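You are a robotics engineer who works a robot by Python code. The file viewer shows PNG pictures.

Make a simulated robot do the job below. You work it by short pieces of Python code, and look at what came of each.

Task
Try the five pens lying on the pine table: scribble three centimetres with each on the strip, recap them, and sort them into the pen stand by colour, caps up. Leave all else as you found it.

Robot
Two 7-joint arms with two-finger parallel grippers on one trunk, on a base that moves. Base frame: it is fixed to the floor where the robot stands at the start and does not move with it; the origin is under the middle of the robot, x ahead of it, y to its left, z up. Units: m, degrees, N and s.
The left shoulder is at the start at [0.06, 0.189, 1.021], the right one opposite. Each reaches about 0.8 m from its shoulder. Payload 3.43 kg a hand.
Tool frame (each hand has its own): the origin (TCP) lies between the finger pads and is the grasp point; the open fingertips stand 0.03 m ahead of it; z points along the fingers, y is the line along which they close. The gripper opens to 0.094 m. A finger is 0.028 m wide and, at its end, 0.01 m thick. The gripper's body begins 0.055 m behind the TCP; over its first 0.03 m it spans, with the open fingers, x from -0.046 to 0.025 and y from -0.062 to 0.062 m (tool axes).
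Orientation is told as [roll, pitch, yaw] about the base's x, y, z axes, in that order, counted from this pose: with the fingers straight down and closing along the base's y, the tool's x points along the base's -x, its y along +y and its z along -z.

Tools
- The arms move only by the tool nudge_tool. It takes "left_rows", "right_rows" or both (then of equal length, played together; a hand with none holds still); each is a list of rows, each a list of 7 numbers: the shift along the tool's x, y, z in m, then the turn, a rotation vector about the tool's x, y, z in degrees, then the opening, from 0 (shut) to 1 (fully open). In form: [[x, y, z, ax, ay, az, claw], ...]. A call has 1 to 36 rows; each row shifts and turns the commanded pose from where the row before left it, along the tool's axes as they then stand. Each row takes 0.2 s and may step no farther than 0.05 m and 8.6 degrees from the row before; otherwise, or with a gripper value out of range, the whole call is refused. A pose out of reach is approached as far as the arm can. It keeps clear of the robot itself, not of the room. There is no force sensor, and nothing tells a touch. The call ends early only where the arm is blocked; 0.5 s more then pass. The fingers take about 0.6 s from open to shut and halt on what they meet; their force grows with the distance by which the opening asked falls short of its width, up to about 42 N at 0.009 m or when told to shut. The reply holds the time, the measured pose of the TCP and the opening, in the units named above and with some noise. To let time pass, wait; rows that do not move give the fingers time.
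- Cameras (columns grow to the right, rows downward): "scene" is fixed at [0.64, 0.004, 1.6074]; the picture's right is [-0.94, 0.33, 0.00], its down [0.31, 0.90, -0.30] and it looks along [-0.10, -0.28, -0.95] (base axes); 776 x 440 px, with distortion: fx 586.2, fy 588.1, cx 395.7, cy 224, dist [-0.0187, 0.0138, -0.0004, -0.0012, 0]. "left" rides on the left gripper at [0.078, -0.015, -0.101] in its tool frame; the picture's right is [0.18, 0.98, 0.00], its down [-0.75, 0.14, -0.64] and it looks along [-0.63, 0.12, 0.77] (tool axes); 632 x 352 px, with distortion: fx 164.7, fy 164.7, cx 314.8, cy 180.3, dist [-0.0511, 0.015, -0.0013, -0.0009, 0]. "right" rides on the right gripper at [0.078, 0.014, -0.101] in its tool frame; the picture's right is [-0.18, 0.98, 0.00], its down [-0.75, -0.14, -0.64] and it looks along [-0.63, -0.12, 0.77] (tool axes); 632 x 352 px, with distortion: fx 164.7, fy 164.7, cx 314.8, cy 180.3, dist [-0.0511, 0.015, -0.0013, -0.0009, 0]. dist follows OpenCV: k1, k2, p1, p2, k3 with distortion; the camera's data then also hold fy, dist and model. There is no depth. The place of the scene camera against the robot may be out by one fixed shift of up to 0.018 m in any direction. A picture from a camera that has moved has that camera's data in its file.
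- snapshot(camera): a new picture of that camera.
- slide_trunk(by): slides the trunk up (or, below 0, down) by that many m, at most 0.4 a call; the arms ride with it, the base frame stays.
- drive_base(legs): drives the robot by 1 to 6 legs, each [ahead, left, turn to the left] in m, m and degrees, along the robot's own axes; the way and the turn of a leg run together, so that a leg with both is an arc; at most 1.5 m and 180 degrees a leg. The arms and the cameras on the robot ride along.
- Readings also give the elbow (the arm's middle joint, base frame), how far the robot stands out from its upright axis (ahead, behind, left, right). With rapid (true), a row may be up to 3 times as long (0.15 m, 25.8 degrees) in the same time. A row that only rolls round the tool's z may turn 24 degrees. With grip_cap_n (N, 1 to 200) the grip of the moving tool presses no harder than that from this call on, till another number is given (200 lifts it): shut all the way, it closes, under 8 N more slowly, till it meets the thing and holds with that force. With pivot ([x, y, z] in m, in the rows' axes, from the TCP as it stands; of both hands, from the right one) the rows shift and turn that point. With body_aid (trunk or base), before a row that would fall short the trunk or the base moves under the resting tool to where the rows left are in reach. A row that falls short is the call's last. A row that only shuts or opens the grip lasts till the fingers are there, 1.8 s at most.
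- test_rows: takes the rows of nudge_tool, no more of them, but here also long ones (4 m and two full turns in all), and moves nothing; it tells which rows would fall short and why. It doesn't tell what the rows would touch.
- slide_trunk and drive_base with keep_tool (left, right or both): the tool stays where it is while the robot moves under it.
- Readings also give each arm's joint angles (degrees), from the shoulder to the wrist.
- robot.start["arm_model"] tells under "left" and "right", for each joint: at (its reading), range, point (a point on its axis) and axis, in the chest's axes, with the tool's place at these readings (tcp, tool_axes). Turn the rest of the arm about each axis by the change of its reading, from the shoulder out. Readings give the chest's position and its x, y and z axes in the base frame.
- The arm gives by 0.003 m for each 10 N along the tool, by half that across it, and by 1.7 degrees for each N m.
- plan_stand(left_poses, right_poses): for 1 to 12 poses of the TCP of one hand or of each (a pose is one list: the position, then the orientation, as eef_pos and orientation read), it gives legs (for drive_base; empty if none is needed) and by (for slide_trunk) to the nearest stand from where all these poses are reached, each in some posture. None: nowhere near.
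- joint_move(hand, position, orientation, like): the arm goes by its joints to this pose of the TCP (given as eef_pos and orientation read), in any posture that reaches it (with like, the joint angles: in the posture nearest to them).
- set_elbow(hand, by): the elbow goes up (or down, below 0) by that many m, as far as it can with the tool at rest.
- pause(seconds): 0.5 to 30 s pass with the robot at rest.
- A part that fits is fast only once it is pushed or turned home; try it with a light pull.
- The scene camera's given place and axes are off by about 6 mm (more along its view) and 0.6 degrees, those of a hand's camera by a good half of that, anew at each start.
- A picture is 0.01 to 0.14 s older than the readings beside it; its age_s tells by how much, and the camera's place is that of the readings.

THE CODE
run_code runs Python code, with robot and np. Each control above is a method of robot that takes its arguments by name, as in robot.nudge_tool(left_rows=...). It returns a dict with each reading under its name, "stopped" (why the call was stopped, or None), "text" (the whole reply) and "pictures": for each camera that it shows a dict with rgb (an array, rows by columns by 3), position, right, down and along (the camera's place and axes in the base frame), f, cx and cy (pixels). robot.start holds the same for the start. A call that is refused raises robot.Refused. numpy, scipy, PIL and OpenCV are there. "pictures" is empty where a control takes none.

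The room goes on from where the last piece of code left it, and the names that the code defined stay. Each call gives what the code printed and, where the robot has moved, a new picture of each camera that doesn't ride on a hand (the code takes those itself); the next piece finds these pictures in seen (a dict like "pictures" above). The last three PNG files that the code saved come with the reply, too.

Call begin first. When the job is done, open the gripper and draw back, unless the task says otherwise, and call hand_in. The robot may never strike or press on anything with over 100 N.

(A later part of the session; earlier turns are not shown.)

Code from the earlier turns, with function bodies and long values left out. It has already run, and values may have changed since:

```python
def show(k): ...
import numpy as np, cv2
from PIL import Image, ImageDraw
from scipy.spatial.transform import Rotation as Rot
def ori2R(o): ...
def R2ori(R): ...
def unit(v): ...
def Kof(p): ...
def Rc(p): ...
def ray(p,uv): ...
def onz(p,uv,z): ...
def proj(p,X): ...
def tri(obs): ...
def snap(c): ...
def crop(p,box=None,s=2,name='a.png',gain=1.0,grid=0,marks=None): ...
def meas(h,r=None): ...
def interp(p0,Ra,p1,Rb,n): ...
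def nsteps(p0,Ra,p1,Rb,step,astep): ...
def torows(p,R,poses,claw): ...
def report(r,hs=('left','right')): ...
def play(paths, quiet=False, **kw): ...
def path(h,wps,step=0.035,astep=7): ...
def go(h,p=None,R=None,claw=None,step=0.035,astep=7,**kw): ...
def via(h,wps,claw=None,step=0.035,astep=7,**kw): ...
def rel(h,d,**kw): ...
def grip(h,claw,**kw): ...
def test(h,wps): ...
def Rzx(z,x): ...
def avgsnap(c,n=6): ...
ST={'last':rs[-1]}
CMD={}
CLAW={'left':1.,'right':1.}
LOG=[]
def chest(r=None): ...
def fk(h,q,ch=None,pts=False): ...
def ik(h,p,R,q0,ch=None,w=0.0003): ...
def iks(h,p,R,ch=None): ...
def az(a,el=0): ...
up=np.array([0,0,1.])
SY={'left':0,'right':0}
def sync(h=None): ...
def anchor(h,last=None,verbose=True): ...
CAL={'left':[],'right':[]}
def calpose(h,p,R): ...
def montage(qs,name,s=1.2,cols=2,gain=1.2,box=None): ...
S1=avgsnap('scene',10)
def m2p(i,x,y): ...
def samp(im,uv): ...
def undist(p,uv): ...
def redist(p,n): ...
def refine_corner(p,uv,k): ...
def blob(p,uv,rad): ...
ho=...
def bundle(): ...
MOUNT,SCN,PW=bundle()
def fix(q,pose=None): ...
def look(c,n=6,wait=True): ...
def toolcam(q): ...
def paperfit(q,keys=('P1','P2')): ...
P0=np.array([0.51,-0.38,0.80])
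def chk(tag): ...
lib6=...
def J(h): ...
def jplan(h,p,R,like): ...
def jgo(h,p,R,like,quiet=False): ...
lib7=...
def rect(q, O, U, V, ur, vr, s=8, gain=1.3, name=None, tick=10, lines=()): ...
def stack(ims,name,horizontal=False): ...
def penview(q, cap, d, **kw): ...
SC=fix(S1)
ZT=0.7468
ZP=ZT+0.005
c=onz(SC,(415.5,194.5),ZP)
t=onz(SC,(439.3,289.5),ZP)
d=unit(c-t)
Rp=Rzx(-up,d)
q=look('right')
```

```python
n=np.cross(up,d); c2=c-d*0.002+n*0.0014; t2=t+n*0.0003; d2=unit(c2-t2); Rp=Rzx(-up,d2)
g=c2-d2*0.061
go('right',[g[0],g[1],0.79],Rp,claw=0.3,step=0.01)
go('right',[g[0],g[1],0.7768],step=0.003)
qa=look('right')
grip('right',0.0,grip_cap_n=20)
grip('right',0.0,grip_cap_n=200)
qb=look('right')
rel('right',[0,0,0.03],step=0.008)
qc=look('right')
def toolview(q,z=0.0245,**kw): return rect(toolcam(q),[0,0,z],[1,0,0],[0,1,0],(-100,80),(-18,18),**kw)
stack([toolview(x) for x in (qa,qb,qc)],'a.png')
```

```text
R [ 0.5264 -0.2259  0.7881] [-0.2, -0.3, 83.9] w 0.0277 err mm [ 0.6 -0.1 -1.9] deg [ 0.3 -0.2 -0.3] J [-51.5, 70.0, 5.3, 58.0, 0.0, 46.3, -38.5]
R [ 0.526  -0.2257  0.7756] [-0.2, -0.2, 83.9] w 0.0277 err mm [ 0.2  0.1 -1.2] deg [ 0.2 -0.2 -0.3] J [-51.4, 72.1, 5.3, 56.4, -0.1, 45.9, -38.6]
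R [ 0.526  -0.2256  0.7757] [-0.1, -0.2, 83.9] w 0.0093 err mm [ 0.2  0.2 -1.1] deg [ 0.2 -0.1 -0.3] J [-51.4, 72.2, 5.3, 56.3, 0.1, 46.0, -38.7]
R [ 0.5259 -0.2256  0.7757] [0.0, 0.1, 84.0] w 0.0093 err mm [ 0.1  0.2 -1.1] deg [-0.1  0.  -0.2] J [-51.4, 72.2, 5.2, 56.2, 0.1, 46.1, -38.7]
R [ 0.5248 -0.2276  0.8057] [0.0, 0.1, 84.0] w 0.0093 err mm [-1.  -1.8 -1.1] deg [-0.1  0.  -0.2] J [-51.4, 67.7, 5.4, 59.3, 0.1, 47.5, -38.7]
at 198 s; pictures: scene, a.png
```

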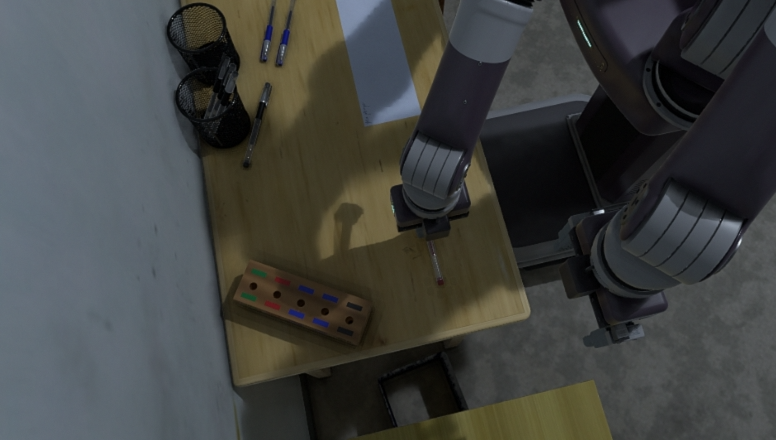

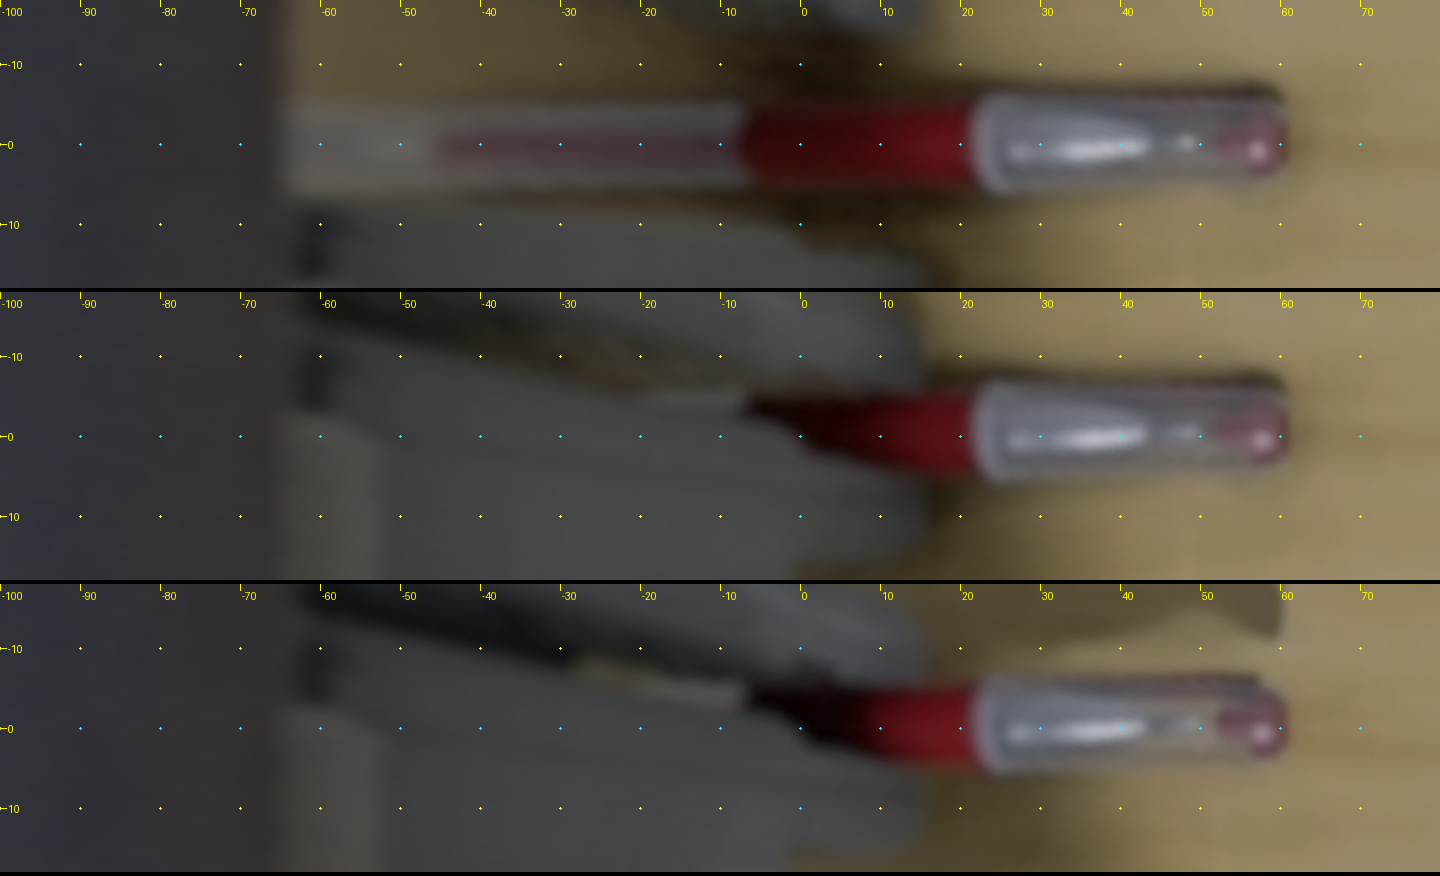

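```python
go('right',[0.50,-0.40,0.93])
PM=np.array([0.57,-0.41,1.0])  # pen axis at the right fingers
RR=Rzx(az(50),-up); RL=Rzx(az(-50),-up)
pr=PM-RR@[0,0,0.0245]; pl=PM-up*0.043-RL@[0,0,0.016]
print([list(map(int,q)) for q in iks('right',pr,RR)]); print([list(map(int,q)) for q in iks('left',pl,RL)]); print([list(map(int,q)) for q in iks('left',pl-RL@[0,0,0.08],RL)])
jplan('right',pr,RR,[-18,42,27,115,-33,-94,-2]); jplan('left',pl-RL@[0,0,0.08],RL,[3,51,27,117,48,-100,-11])
print(J('right'),J('left'))
```

```text
R [ 0.497  -0.4007  0.9303] [-0.1, 0.0, 84.0] w 0.0093 err mm [-3.  -0.7  0.3] deg [-0.  -0.1 -0.2] J [-36.8, 27.7, 15.4, 98.9, 0.2, 37.7, -53.4]
[[-10, 33, 29, 119, -46, -91, -1]]
[[4, 44, 27, 123, -49, -99, -11]]
[[22, 45, 28, 131, -67, -100, -23]]
jplan [-10.  36.  25. 121. -46. -91.  -1.] e 0.0 tcp min [ 0.495 -0.429  0.901] max [ 0.601 -0.401  1.   ] cam min z 0.892
jplan [ 22.  43.  31. 129. -67. -99. -22.] e 0.0 tcp min [ 0.419 -0.336  0.888] max [ 0.569 -0.027  1.001] cam min z 0.853
[-36.8  27.7  15.4  98.9   0.2  37.7 -53.4] [ 44.5 -13.8  44.3 103.1   0.2  46.2 -44.9]
at 199 s; pictures: scene
```

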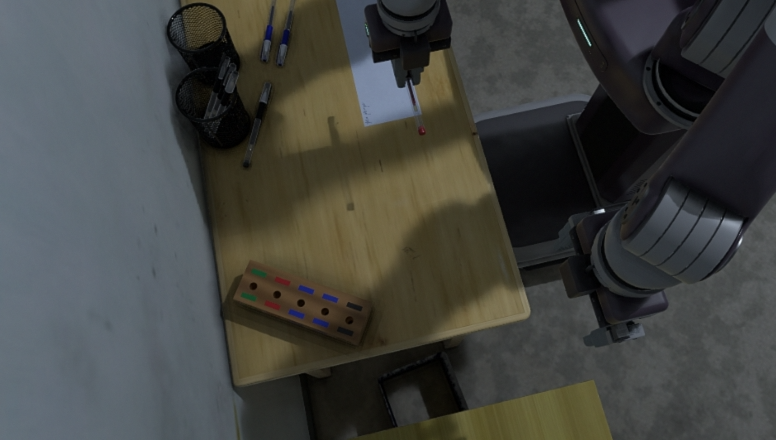

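```python
PM=np.array([0.59,-0.41,1.0])
pr=PM-RR@[0,0,0.0245]; pl=PM-up*0.043-RL@[0,0,0.016]
jgo('right',pr,RR,[-10,33,29,119,-46,-91,-1])
jgo('left',pl-RL@[0,0,0.08],RL,[22,45,28,131,-67,-100,-23])
go('left',pl-RL@[0,0,0.04],step=0.01,claw=0.5)
ql=look('left'); qr=look('right')
crop(ql,None,2.4,'a.png',1.3,20);crop(qr,None,2.4,'b.png',1.3,20)
def sideview(q,O,nrm,vr=(-95,75),ur=(-20,20),s=6,**kw):
    # vertical plane through O seen along nrm; u = cross(nrm,up) (to the viewer's right), v = down
    return rect(q,O,np.cross(nrm,up),-up,ur,vr,s=s,**kw)
stack([sideview(ql,PM,az(-50)),sideview(qr,PM,az(50))],'c.png',True)
```

```text
jplan [-10.  36.  25. 117. -46. -89.   2.] e 0.0 tcp min [ 0.495 -0.429  0.905] max [ 0.616 -0.401  1.   ] cam min z 0.894
code26:4: UserWarning: Gimbal lock detected. Setting third angle to zero since it is not possible to uniquely determine all angles.
  jgo('right',pr,RR,[-10,33,29,119,-46,-91,-1])
Traceback (most recent call last):
  File "code26", line 4, in <module>
    jgo('right',pr,RR,[-10,33,29,119,-46,-91,-1])
    ~~~^^^^^^^^^^^^^^^^^^^^^^^^^^^^^^^^^^^^^^^^^^
Refused: it found no way there; nothing moved
at 199 s; pictures: scene
```

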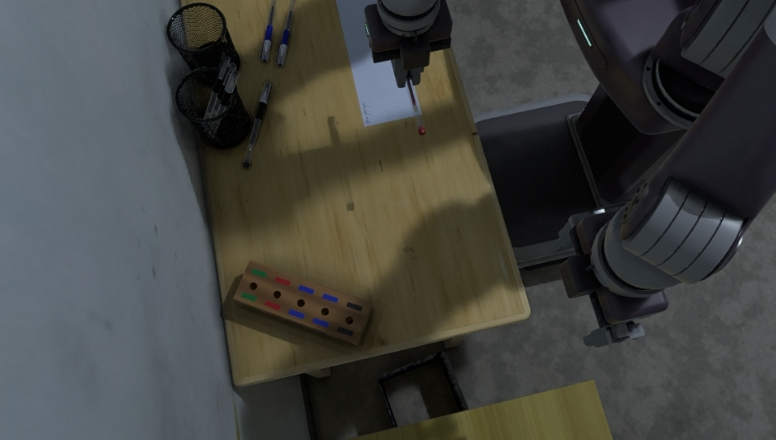

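```python
lib8=r'''
import warnings; warnings.filterwarnings('ignore')
def jpath(h,goals,step=0.03,astep=6):
    # goals: list of joint vectors (way points) and finally (p,R,like)
    q0=J(h); qs=[q0]+[np.array(g,float) for g in goals[:-1]]
    p,R,like=goals[-1]; p=np.array(p,float); q,e=ik(h,p,R,like); qs.append(q)
    assert e<0.01,(q,e)
    Q=np.concatenate([np.linspace(a,b,120,endpoint=False) for a,b in zip(qs[:-1],qs[1:])]+[q[None]])
    F=[fk(h,x) for x in Q]; n=len(F)
    d0=CMD[h][0]-F[0][0]; r0=Rot.from_matrix(CMD[h][1]@F[0][1].T).as_rotvec(); d1=p-F[-1][0]; r1=Rot.from_matrix(R@F[-1][1].T).as_rotvec()
    F=[(a+d0*(1-i/(n-1))+d1*i/(n-1),Rot.from_rotvec(r0*(1-i/(n-1))+r1*i/(n-1)).as_matrix()@A) for i,(a,A) in enumerate(F)]
    c=np.r_[0,np.cumsum([max(np.linalg.norm(b[0]-a[0])/step,np.degrees(Rot.from_matrix(a[1].T@b[1]).magnitude())/astep,np.abs(qb-qa).max()/9) for a,b,qa,qb in zip(F[:-1],F[1:],Q[:-1],Q[1:])])]
    m=max(1,int(np.ceil(c[-1]))); idx=sorted(set([int(np.argmin(np.abs(c-c[-1]*k/m))) for k in range(1,m)]+[n-1]))
    out=[F[i] for i in idx]; P=np.array([np.r_[a,a+A@[0.1,0,-0.1]] for a,A in out])
    print('jpath',len(out),q.round(0),'tcp',P[:,:3].min(0).round(3),P[:,:3].max(0).round(3),'cam min z',P[:,5].min().round(3))
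    return out
def ptest(h,ps):
    k=int(np.ceil(len(ps)/36)); ps=ps[::-1][::k][::-1]
    return robot.test_rows(**{h+'_rows':torows(CMD[h][0],CMD[h][1],ps,CLAW[h])})['text']
'''
open('lib8.py','w').write(lib8); exec(lib8)
ps=jpath('right',[[-30,25,20,105,0,20,-20],[-22,25,20,110,0,-25,0],(pr,RR,[-10,33,29,119,-46,-91,-1])]); print(ptest('right',ps))
```

```text
jpath 25 [-10.  36.  25. 117. -46. -89.   2.] tcp [ 0.504 -0.468  0.907] [ 0.645 -0.406  1.   ] cam min z 0.9
every row is in reach
at 199 s; pictures: scene
```

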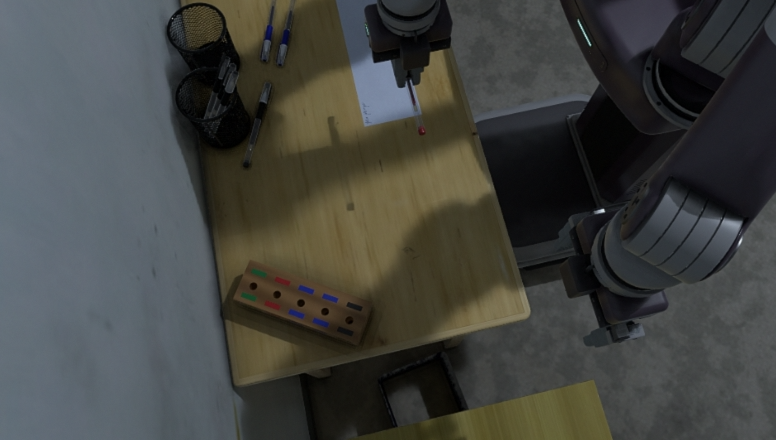

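```python
from scipy.spatial import ConvexHull
CUP1=onz(SC,(206,94),ZT+0.1); CUP2=onz(SC,(196,28),ZT+0.1); print(CUP1,CUP2, onz(SC,(222,122),ZT))
print('rim',tri([(SC,(206,94)),(fix(CAL['right'][1]),(462,168)),(fix(CAL['right'][2]),(334,181))]))
print('leaning pen tops',tri([(SC,(234,72)),(fix(CAL['right'][2]),(330,183))]))
W0=onz(SC,(235,388),ZT); W1=onz(SC,(202,160),ZT); print(W0,W1); WN=np.cross(unit(W0-W1),up); print(WN)
def handpts(pen=True,w=0.047):
    P=[[x,y,z] for x in(-.046,.025) for y in(-.062,0,.062) for z in(-.055,-.085,-.12)]+[[x,y,z] for x in(-.014,.014) for y in(-w-.01,w+.01) for z in(.03,0,-.03)]
    P+=[[x,y,z] for x in(.06,.105) for y in(-.04,0,.04) for z in(-.085,-.13)]+[[.05*np.cos(a),.05*np.sin(a),z] for a in np.arange(0,6.28,.785) for z in(-.16,-.21,-.25)]
    if pen: P+=[[x,0,.0245] for x in(-.09,-.06,-.03,.03,.061)]
    return np.array(P)
def clear(ps,pen=True,w=0.01):
    H=handpts(pen,w); X=np.concatenate([p+H@R.T for p,R in ps]); o={}
    o['table']=X[:,2].min()-ZT; o['wall']=-((X-W0)@WN).max()
    def cyl(c,r,top): return np.hypot(np.maximum(np.hypot(*(X[:,:2]-c[:2]).T)-r,0),np.maximum(X[:,2]-top,0)).min()
    o['cups']=min(cyl(CUP1,.043,ZT+.105),cyl(CUP2,.043,ZT+.105),cyl(np.array([.73,-.52]),.035,ZT+.15))
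    o['stand']=min(cyl(PW[k],.035,ZT+.045) for k in ho); o['pens in stand']=min(cyl(PW[k],.006,ZT+.16) for k in ho)
    return {k:round(float(v),3) for k,v in o.items()}
ps=jpath('right',[[-30,15,22,112,0,20,-20],[-22,15,25,120,0,-25,0],(pr,RR,[-10,33,29,119,-46,-91,-1])]); print(ptest('right',ps),clear(ps))
pls=jpath('left',[[30,5,25,115,0,20,-30],[25,10,25,122,0,-25,-25],(pl-RL@[0,0,0.08],RL,[22,45,28,131,-67,-100,-23])]); print(ptest('left',pls),clear(pls,False,.047))
```

```text
[ 0.7677 -0.5009  0.8468] [ 0.756  -0.6151  0.8468] [ 0.7712 -0.5088  0.7468]
rim (array([ 0.7666, -0.5029,  0.8417]), [0.002163459574880214, 0.002580540945874608, 0.00105257515378138])
leaning pen tops (array([ 0.7187, -0.5093,  0.8692]), [0.0016184849445342773, 0.0016184849445344401])
[ 0.8537 -0.1005  0.7468] [ 0.8172 -0.4545  0.7468]
[ 0.9947 -0.1026  0.    ]
jpath 24 [-10.  36.  25. 117. -46. -89.   2.] tcp [ 0.494 -0.484  0.931] [ 0.607 -0.408  1.   ] cam min z 0.9
every row is in reach {'table': 0.144, 'wall': 0.156, 'cups': 0.085, 'stand': 0.237, 'pens in stand': 0.236}
jpath 24 [ 20.  46.  25. 129. -66. -99. -19.] tcp [ 0.445 -0.336  0.935] [ 0.623 -0.055  0.993] cam min z 0.857
every row is in reach {'table': 0.102, 'wall': 0.175, 'cups': 0.202, 'stand': 0.122, 'pens in stand': 0.033}
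at 199 s; pictures: scene
```

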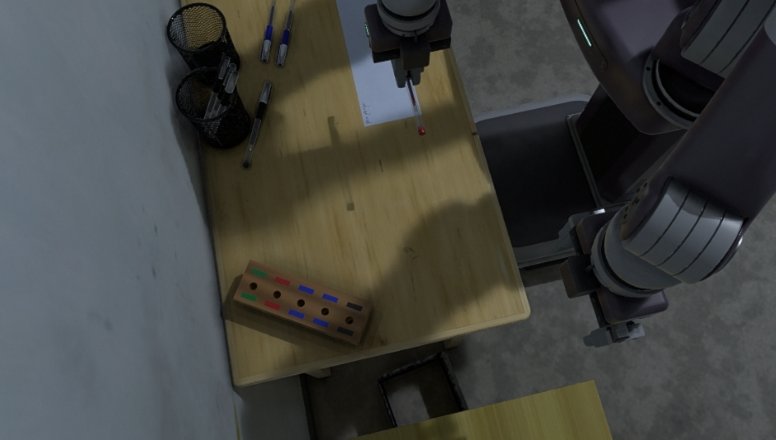

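```python
play({'right':ps}); play({'left':pls})
go('left',pl-RL@[0,0,0.04],step=0.01,claw=0.5)
ql=look('left'); qr=look('right')
crop(ql,None,2.4,'a.png',1.3,20);crop(qr,None,2.4,'b.png',1.3,20)
def sideview(q,O,nrm,vr=(-95,75),ur=(-20,20),s=6,**kw):
    return rect(q,O,np.cross(nrm,up),-up,ur,vr,s=s,**kw)
stack([sideview(ql,PM,az(-50)),sideview(qr,PM,az(50))],'c.png',True)
```

```text
R [ 0.5737 -0.4315  0.9991] [93.3, -89.9, -43.5] w 0.0094 err mm [-0.6 -2.7 -0.9] deg [ 0.1  0.1 -0.2] J [-9.6, 25.4, 43.9, 105.0, -46.5, -86.1, 4.2]
L [ 0.5295 -0.3336  0.9588] [-43.2, -89.6, -6.7] w 0.0942 err mm [1.2 2.9 1.8] deg [0.  0.4 0.1] J [20.8, 12.3, 73.7, 97.4, -64.7, -91.2, -2.8]
L [ 0.5562 -0.3665  0.958 ] [-93.6, -89.8, 43.8] w 0.0473 err mm [2.2 0.6 1. ] deg [-0.1  0.1  0.2] J [11.6, 13.5, 71.4, 95.2, -55.6, -90.1, 0.0]
at 212 s; pictures: scene, a.png, b.png, c.png
```

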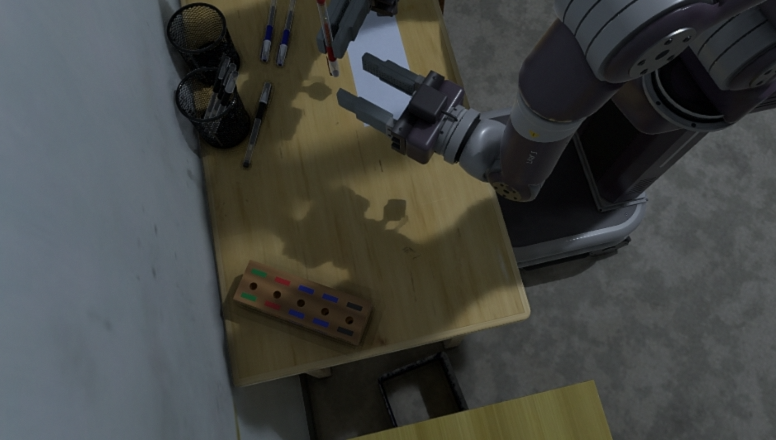

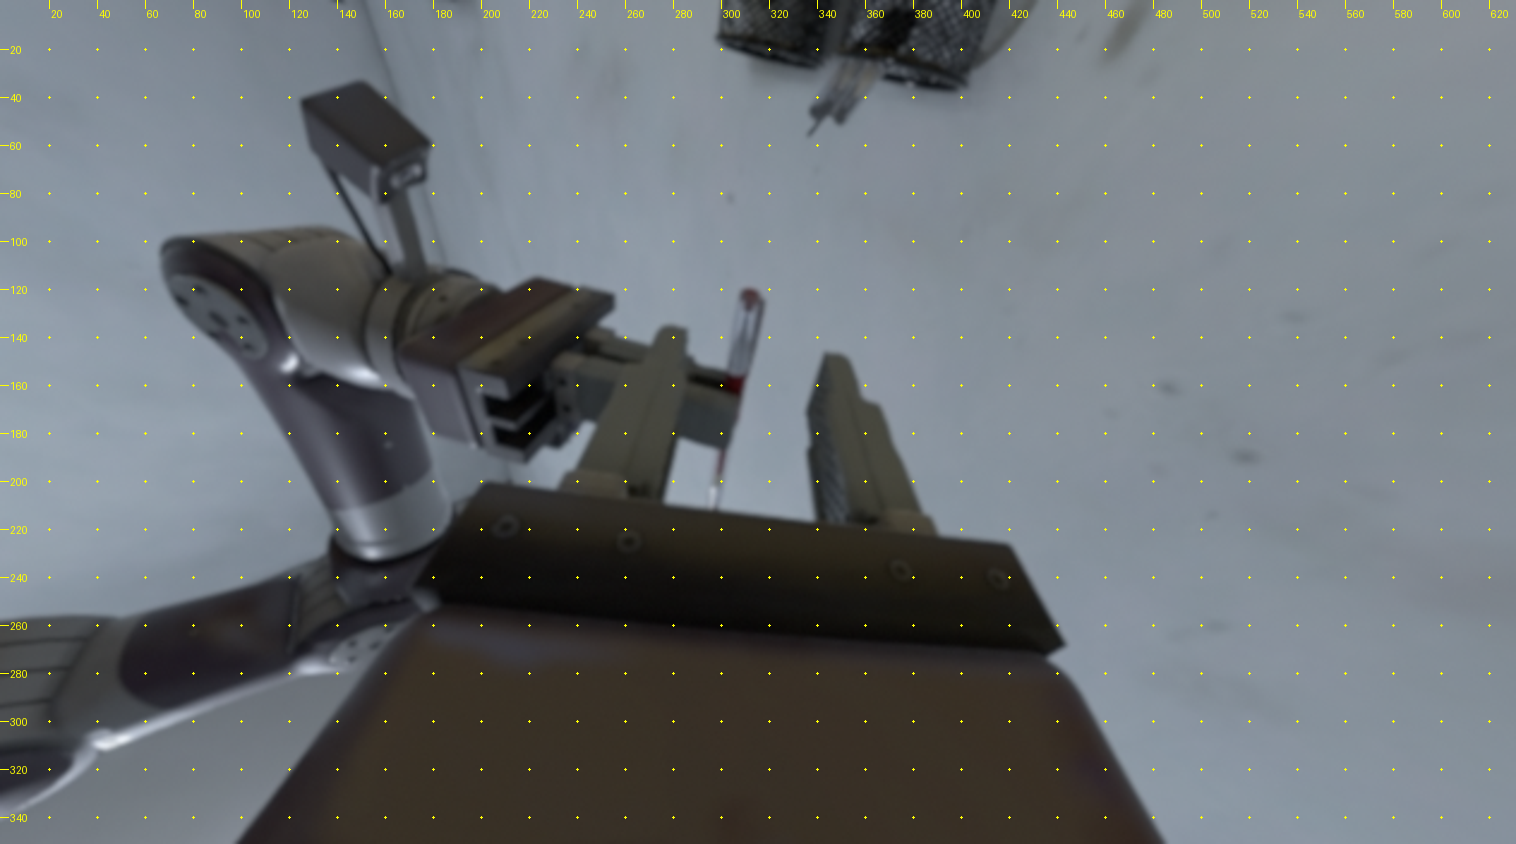

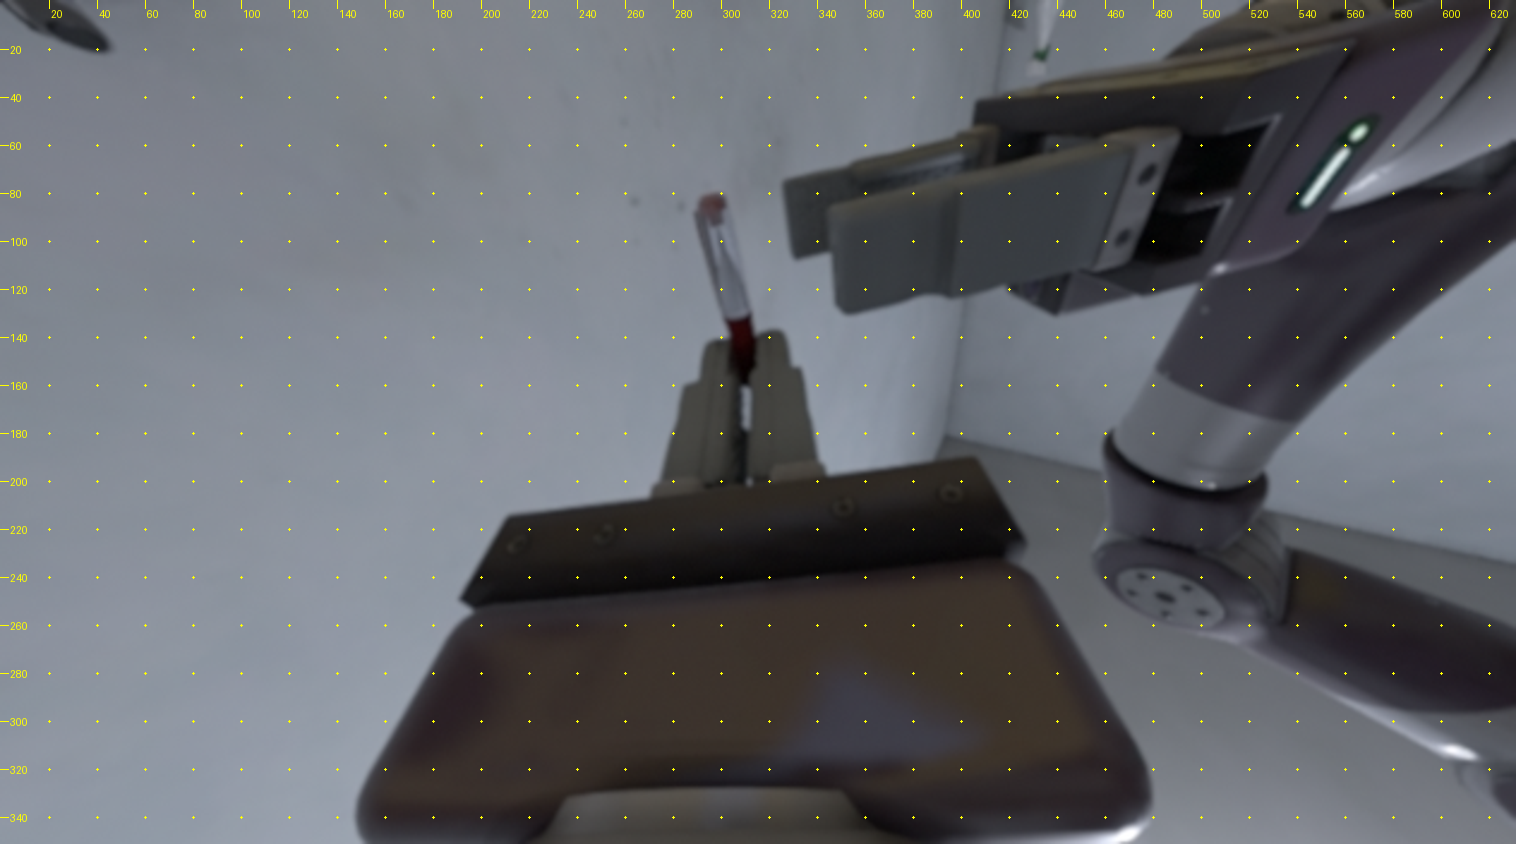

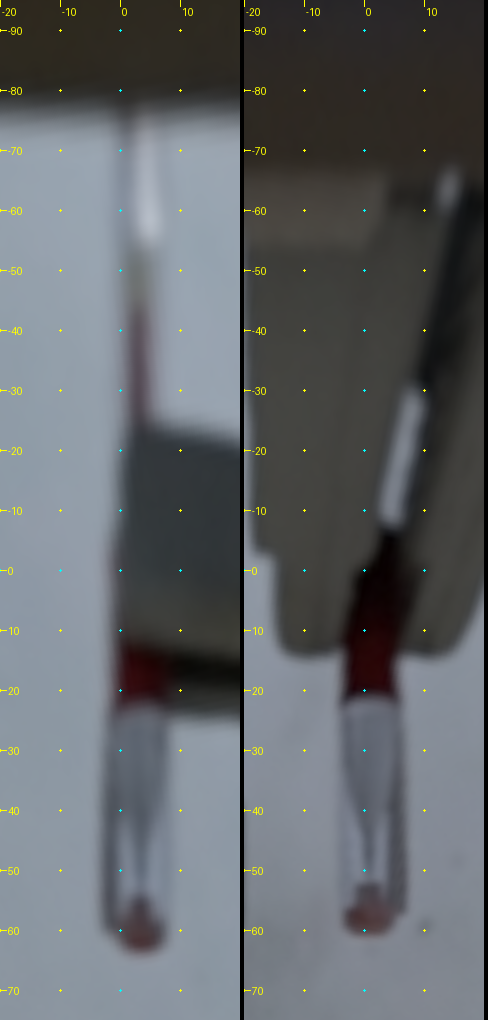

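```python
def lview(q,z=0.016,**kw): return rect(toolcam(q),[0,0,z],[1,0,0],[0,1,0],(-110,50),(-22,22),**kw)
def rview(q,z=0.0245,**kw): return rect(toolcam(q),[0,0,z],[1,0,0],[0,1,0],(-10,150),(-22,22),**kw)
pl2=pl+0.003*az(-140)
go('left',pl2,step=0.006,claw=0.3)
ql=look('left'); qr=look('right')
stack([lview(ql,gain=1.5),rview(qr,gain=1.5)],'a.png')
crop(ql,(230,60,390,220),6,'b.png',1.5,10)
```

```text
L [ 0.5776 -0.3983  0.9571] [-80.3, -89.6, 30.5] w 0.0284 err mm [0.2 1.4 0.1] deg [-0.2  0.3  0.2] J [3.8, 15.9, 69.2, 91.8, -47.7, -87.9, 2.5]
at 215 s; pictures: scene, a.png, b.png
```

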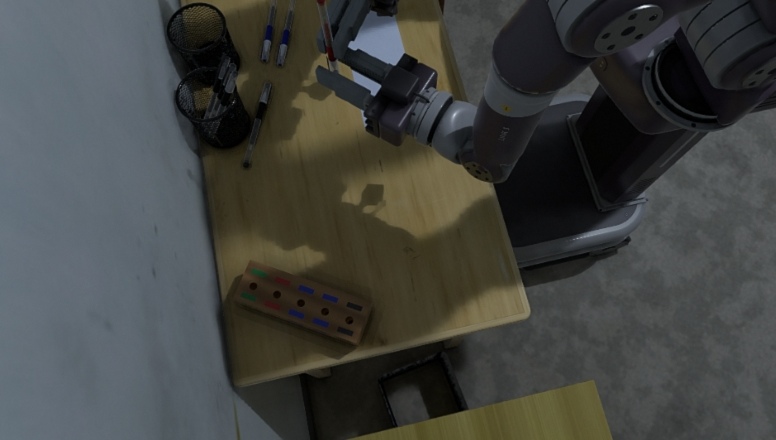

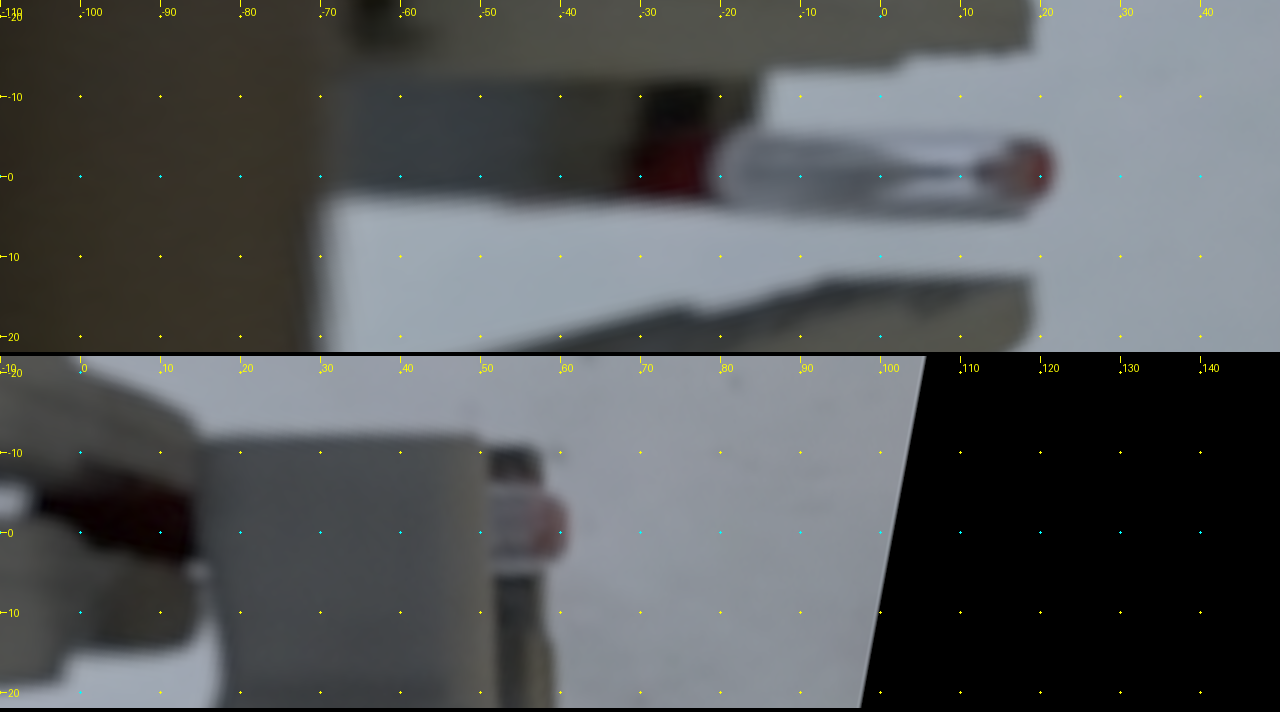

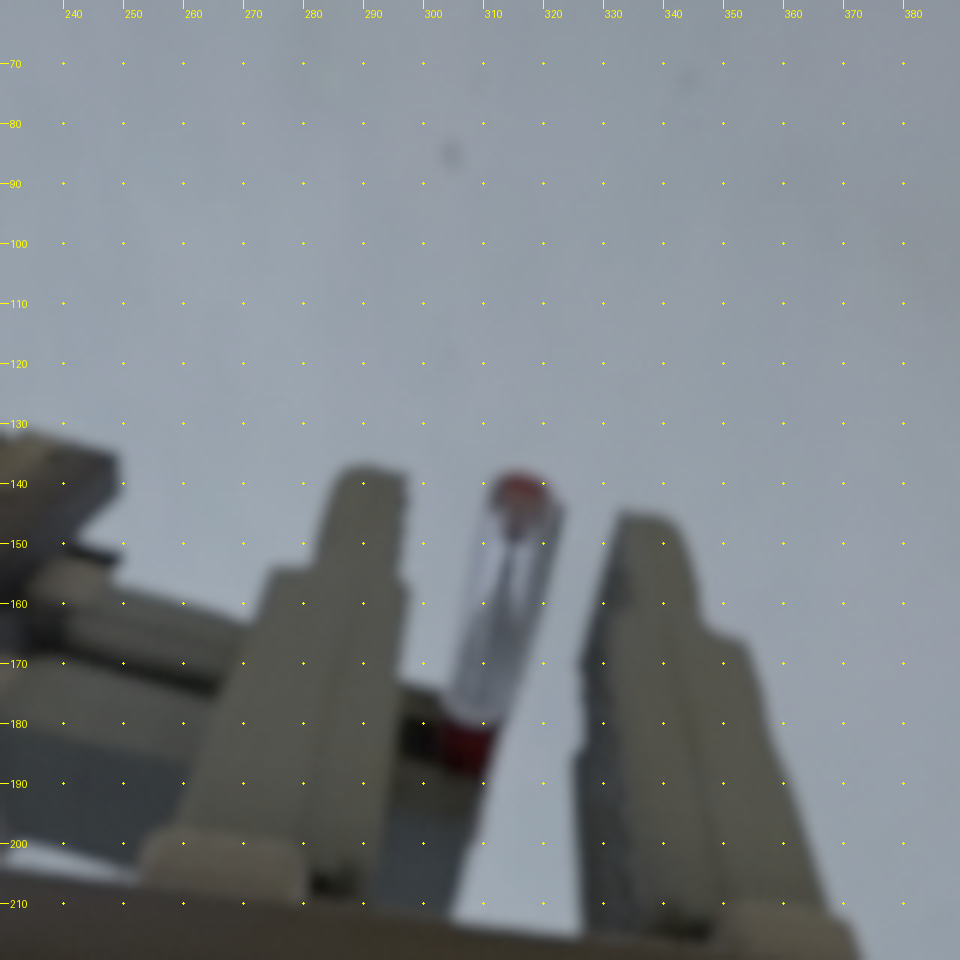

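```python
grip('left',0.0,grip_cap_n=30)
ql1=look('left'); qr1=look('right')
UN={'l':tuple(CMD['left']),'r':tuple(CMD['right'])}
rel('left',[0,0,-0.012],step=0.0015)
ql2=look('left'); qr2=look('right'); report(ST['last'])
stack([lview(ql1,gain=1.5),lview(ql2,gain=1.5)],'a.png'); stack([rview(qr1,gain=1.5),rview(qr2,gain=1.5)],'b.png')
```

```text
L [ 0.5774 -0.398   0.9572] [-92.6, -89.7, 42.9] w 0.0114 err mm [-0.   1.7  0.2] deg [-0.2  0.2  0.3] J [3.8, 15.8, 69.2, 91.9, -47.6, -88.0, 2.5]
L [ 0.5776 -0.3992  0.9447] [-106.9, -89.8, 57.0] w 0.0108 err mm [ 0.2  0.5 -0.3] deg [-0.2  0.1  0.1] J [3.7, 19.0, 69.9, 89.2, -47.7, -88.8, 1.6]
L [ 0.5775 -0.4004  0.945 ] [-37.8, -89.7, -12.2] w 0.0103 err mm [ 0.1 -0.7  0. ] deg [0.1 0.3 0. ] J [3.6, 18.7, 69.9, 89.5, -47.6, -88.7, 1.4]
R [ 0.5731 -0.4317  0.9998] [142.0, -89.6, -92.2] w 0.0094 err mm [-1.2 -2.9 -0.2] deg [ 0.4 -0.  -0.2] J [-9.7, 25.0, 43.8, 105.4, -46.3, -86.4, 4.4]
at 220 s; pictures: scene, a.png, b.png
```

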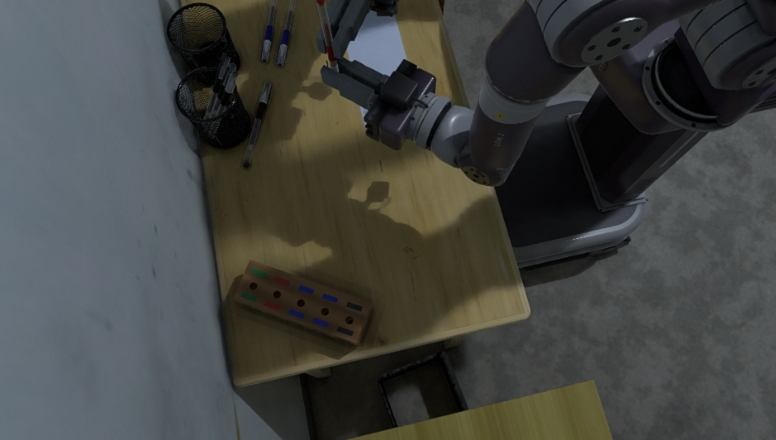

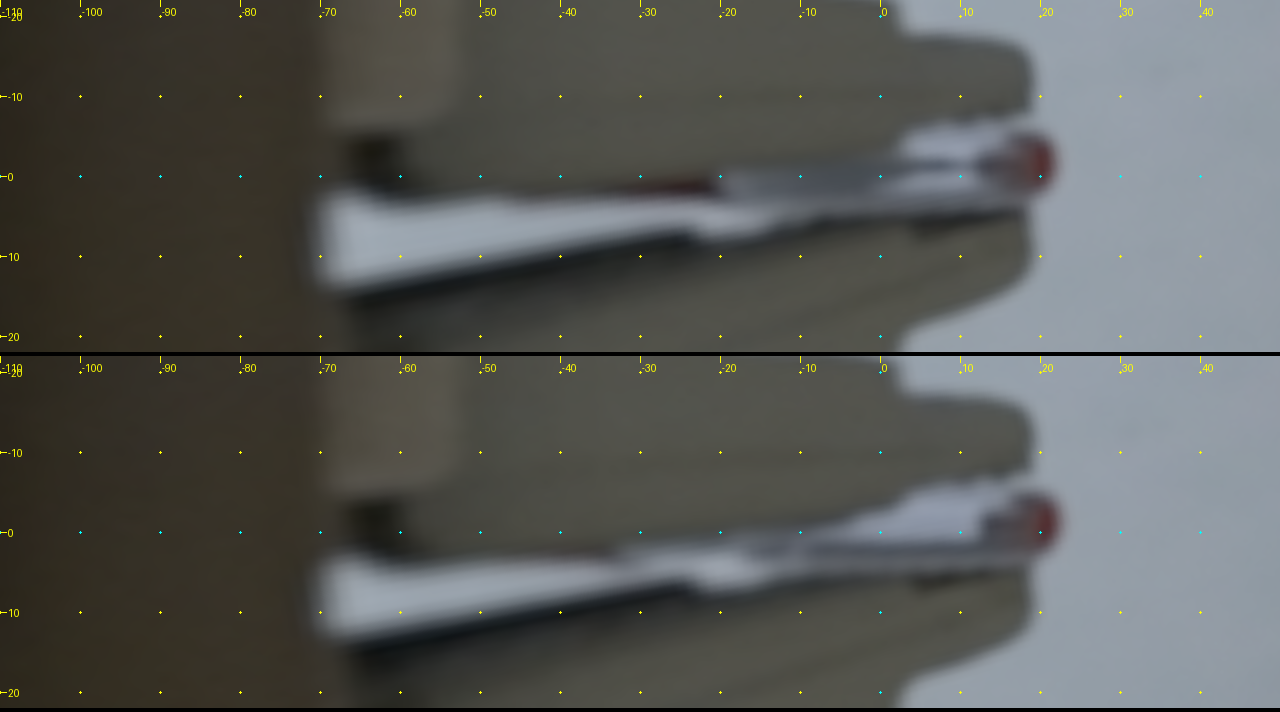

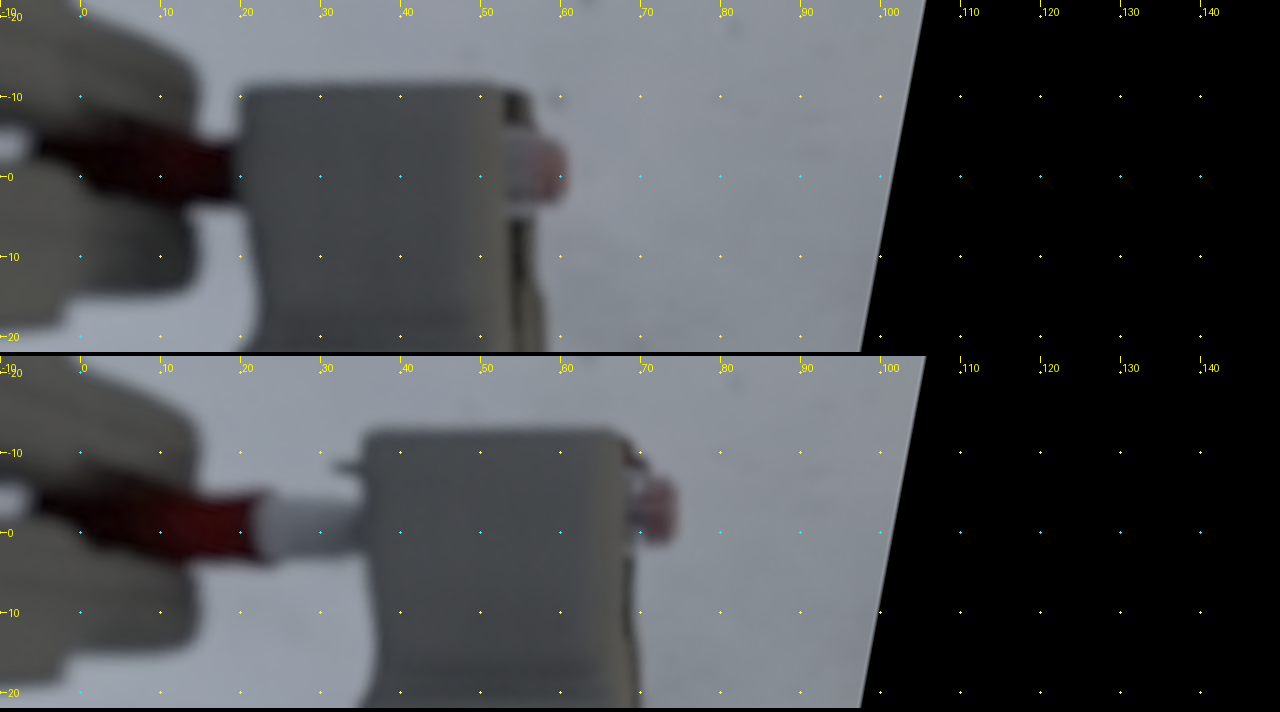

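```python
rel('left',[0,0,-0.033],step=0.003)
ql3=look('left'); qr3=look('right'); report(ST['last'])
stack([lview(ql3,gain=1.5),rview(qr3,gain=1.5)],'a.png')
crop(ql3,(230,90,390,220),6,'b.png',1.5,10);crop(qr3,(230,0,390,170),6,'c.png',1.5,10)
```

```text
L [ 0.5763 -0.3977  0.9122] [-34.3, -89.8, -15.7] w 0.0102 err mm [-1.1  2.   0.2] deg [0.1 0.2 0. ] J [3.9, 26.0, 71.1, 83.6, -47.8, -90.4, -0.5]
L [ 0.5762 -0.3978  0.9123] [-33.1, -89.8, -16.7] w 0.0102 err mm [-1.2  1.9  0.3] deg [0.1 0.2 0.2] J [3.9, 26.0, 71.1, 83.6, -47.8, -90.4, -0.5]
R [ 0.5731 -0.4316  0.9998] [138.7, -89.5, -88.8] w 0.0094 err mm [-1.2 -2.8 -0.2] deg [ 0.5  0.  -0.1] J [-9.7, 25.0, 43.8, 105.4, -46.4, -86.4, 4.4]
at 223 s; pictures: scene, a.png, b.png, c.png
```

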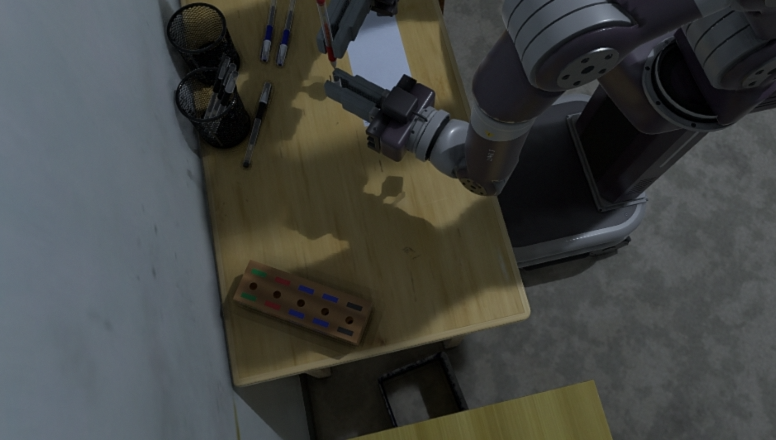

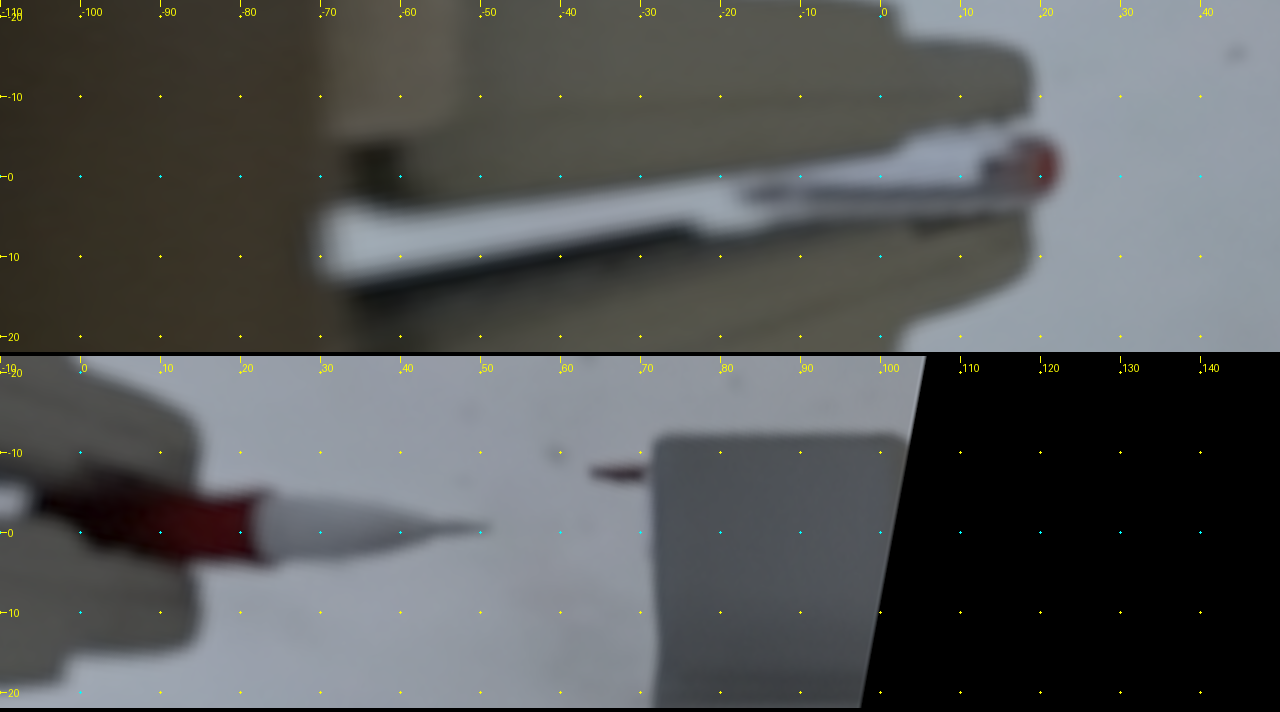

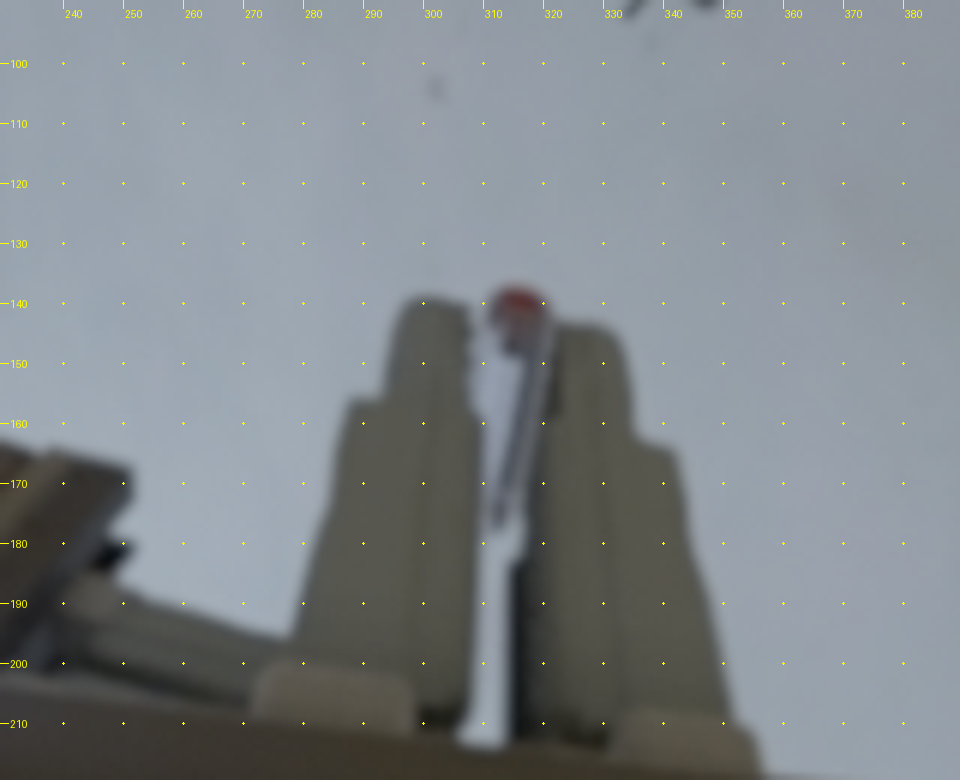

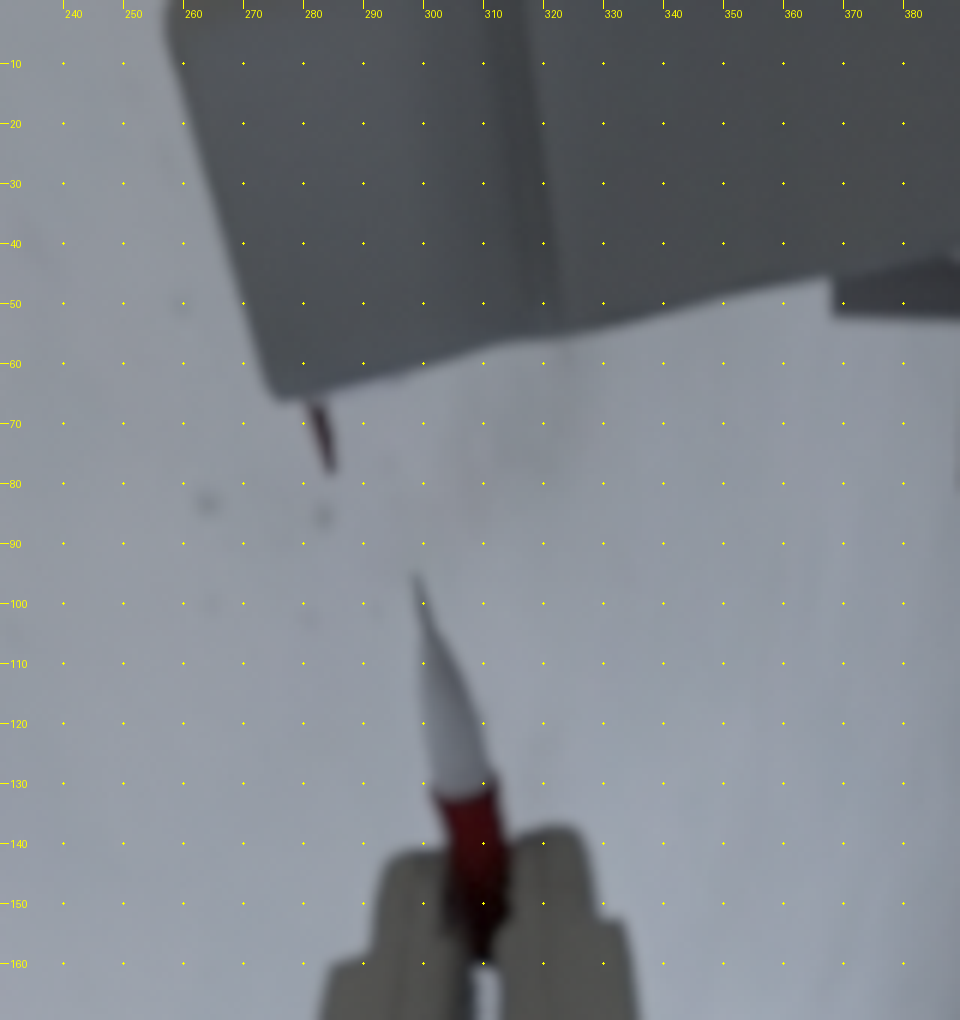

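```python
LRET=tuple(CMD['left'])
go('left',CMD['left'][0]-RL@[0,0,0.04],step=0.01,quiet=True)
rel('left',[0,0,0.065],step=0.01)
ql4=look('left'); qr4=look('right')
crop(ql4,(230,60,390,220),6,'b.png',1.5,10)
def intool(q,qh):
    # camera q expressed in the tool frame of picture qh
    p,R=qh['tcp']; q=dict(q); q.update(position=R.T@(q['position']-p),right=R.T@q['right'],down=R.T@q['down'],along=R.T@q['along']); return q
stack([rect(intool(ql4,qr4),[0,0,0],[1,0,0],[0,0,1],(-60,90),(0,45),gain=1.5),rview(qr4,gain=1.5)],'a.png')
```

```text
L [ 0.5515 -0.3691  0.9781] [-24.4, -89.8, -25.6] w 0.0102 err mm [-0.2 -0.1  1.1] deg [0.1 0.2 0. ] J [10.9, 9.1, 69.5, 99.9, -54.8, -89.0, 1.2]
at 227 s; pictures: scene, b.png, a.png
```

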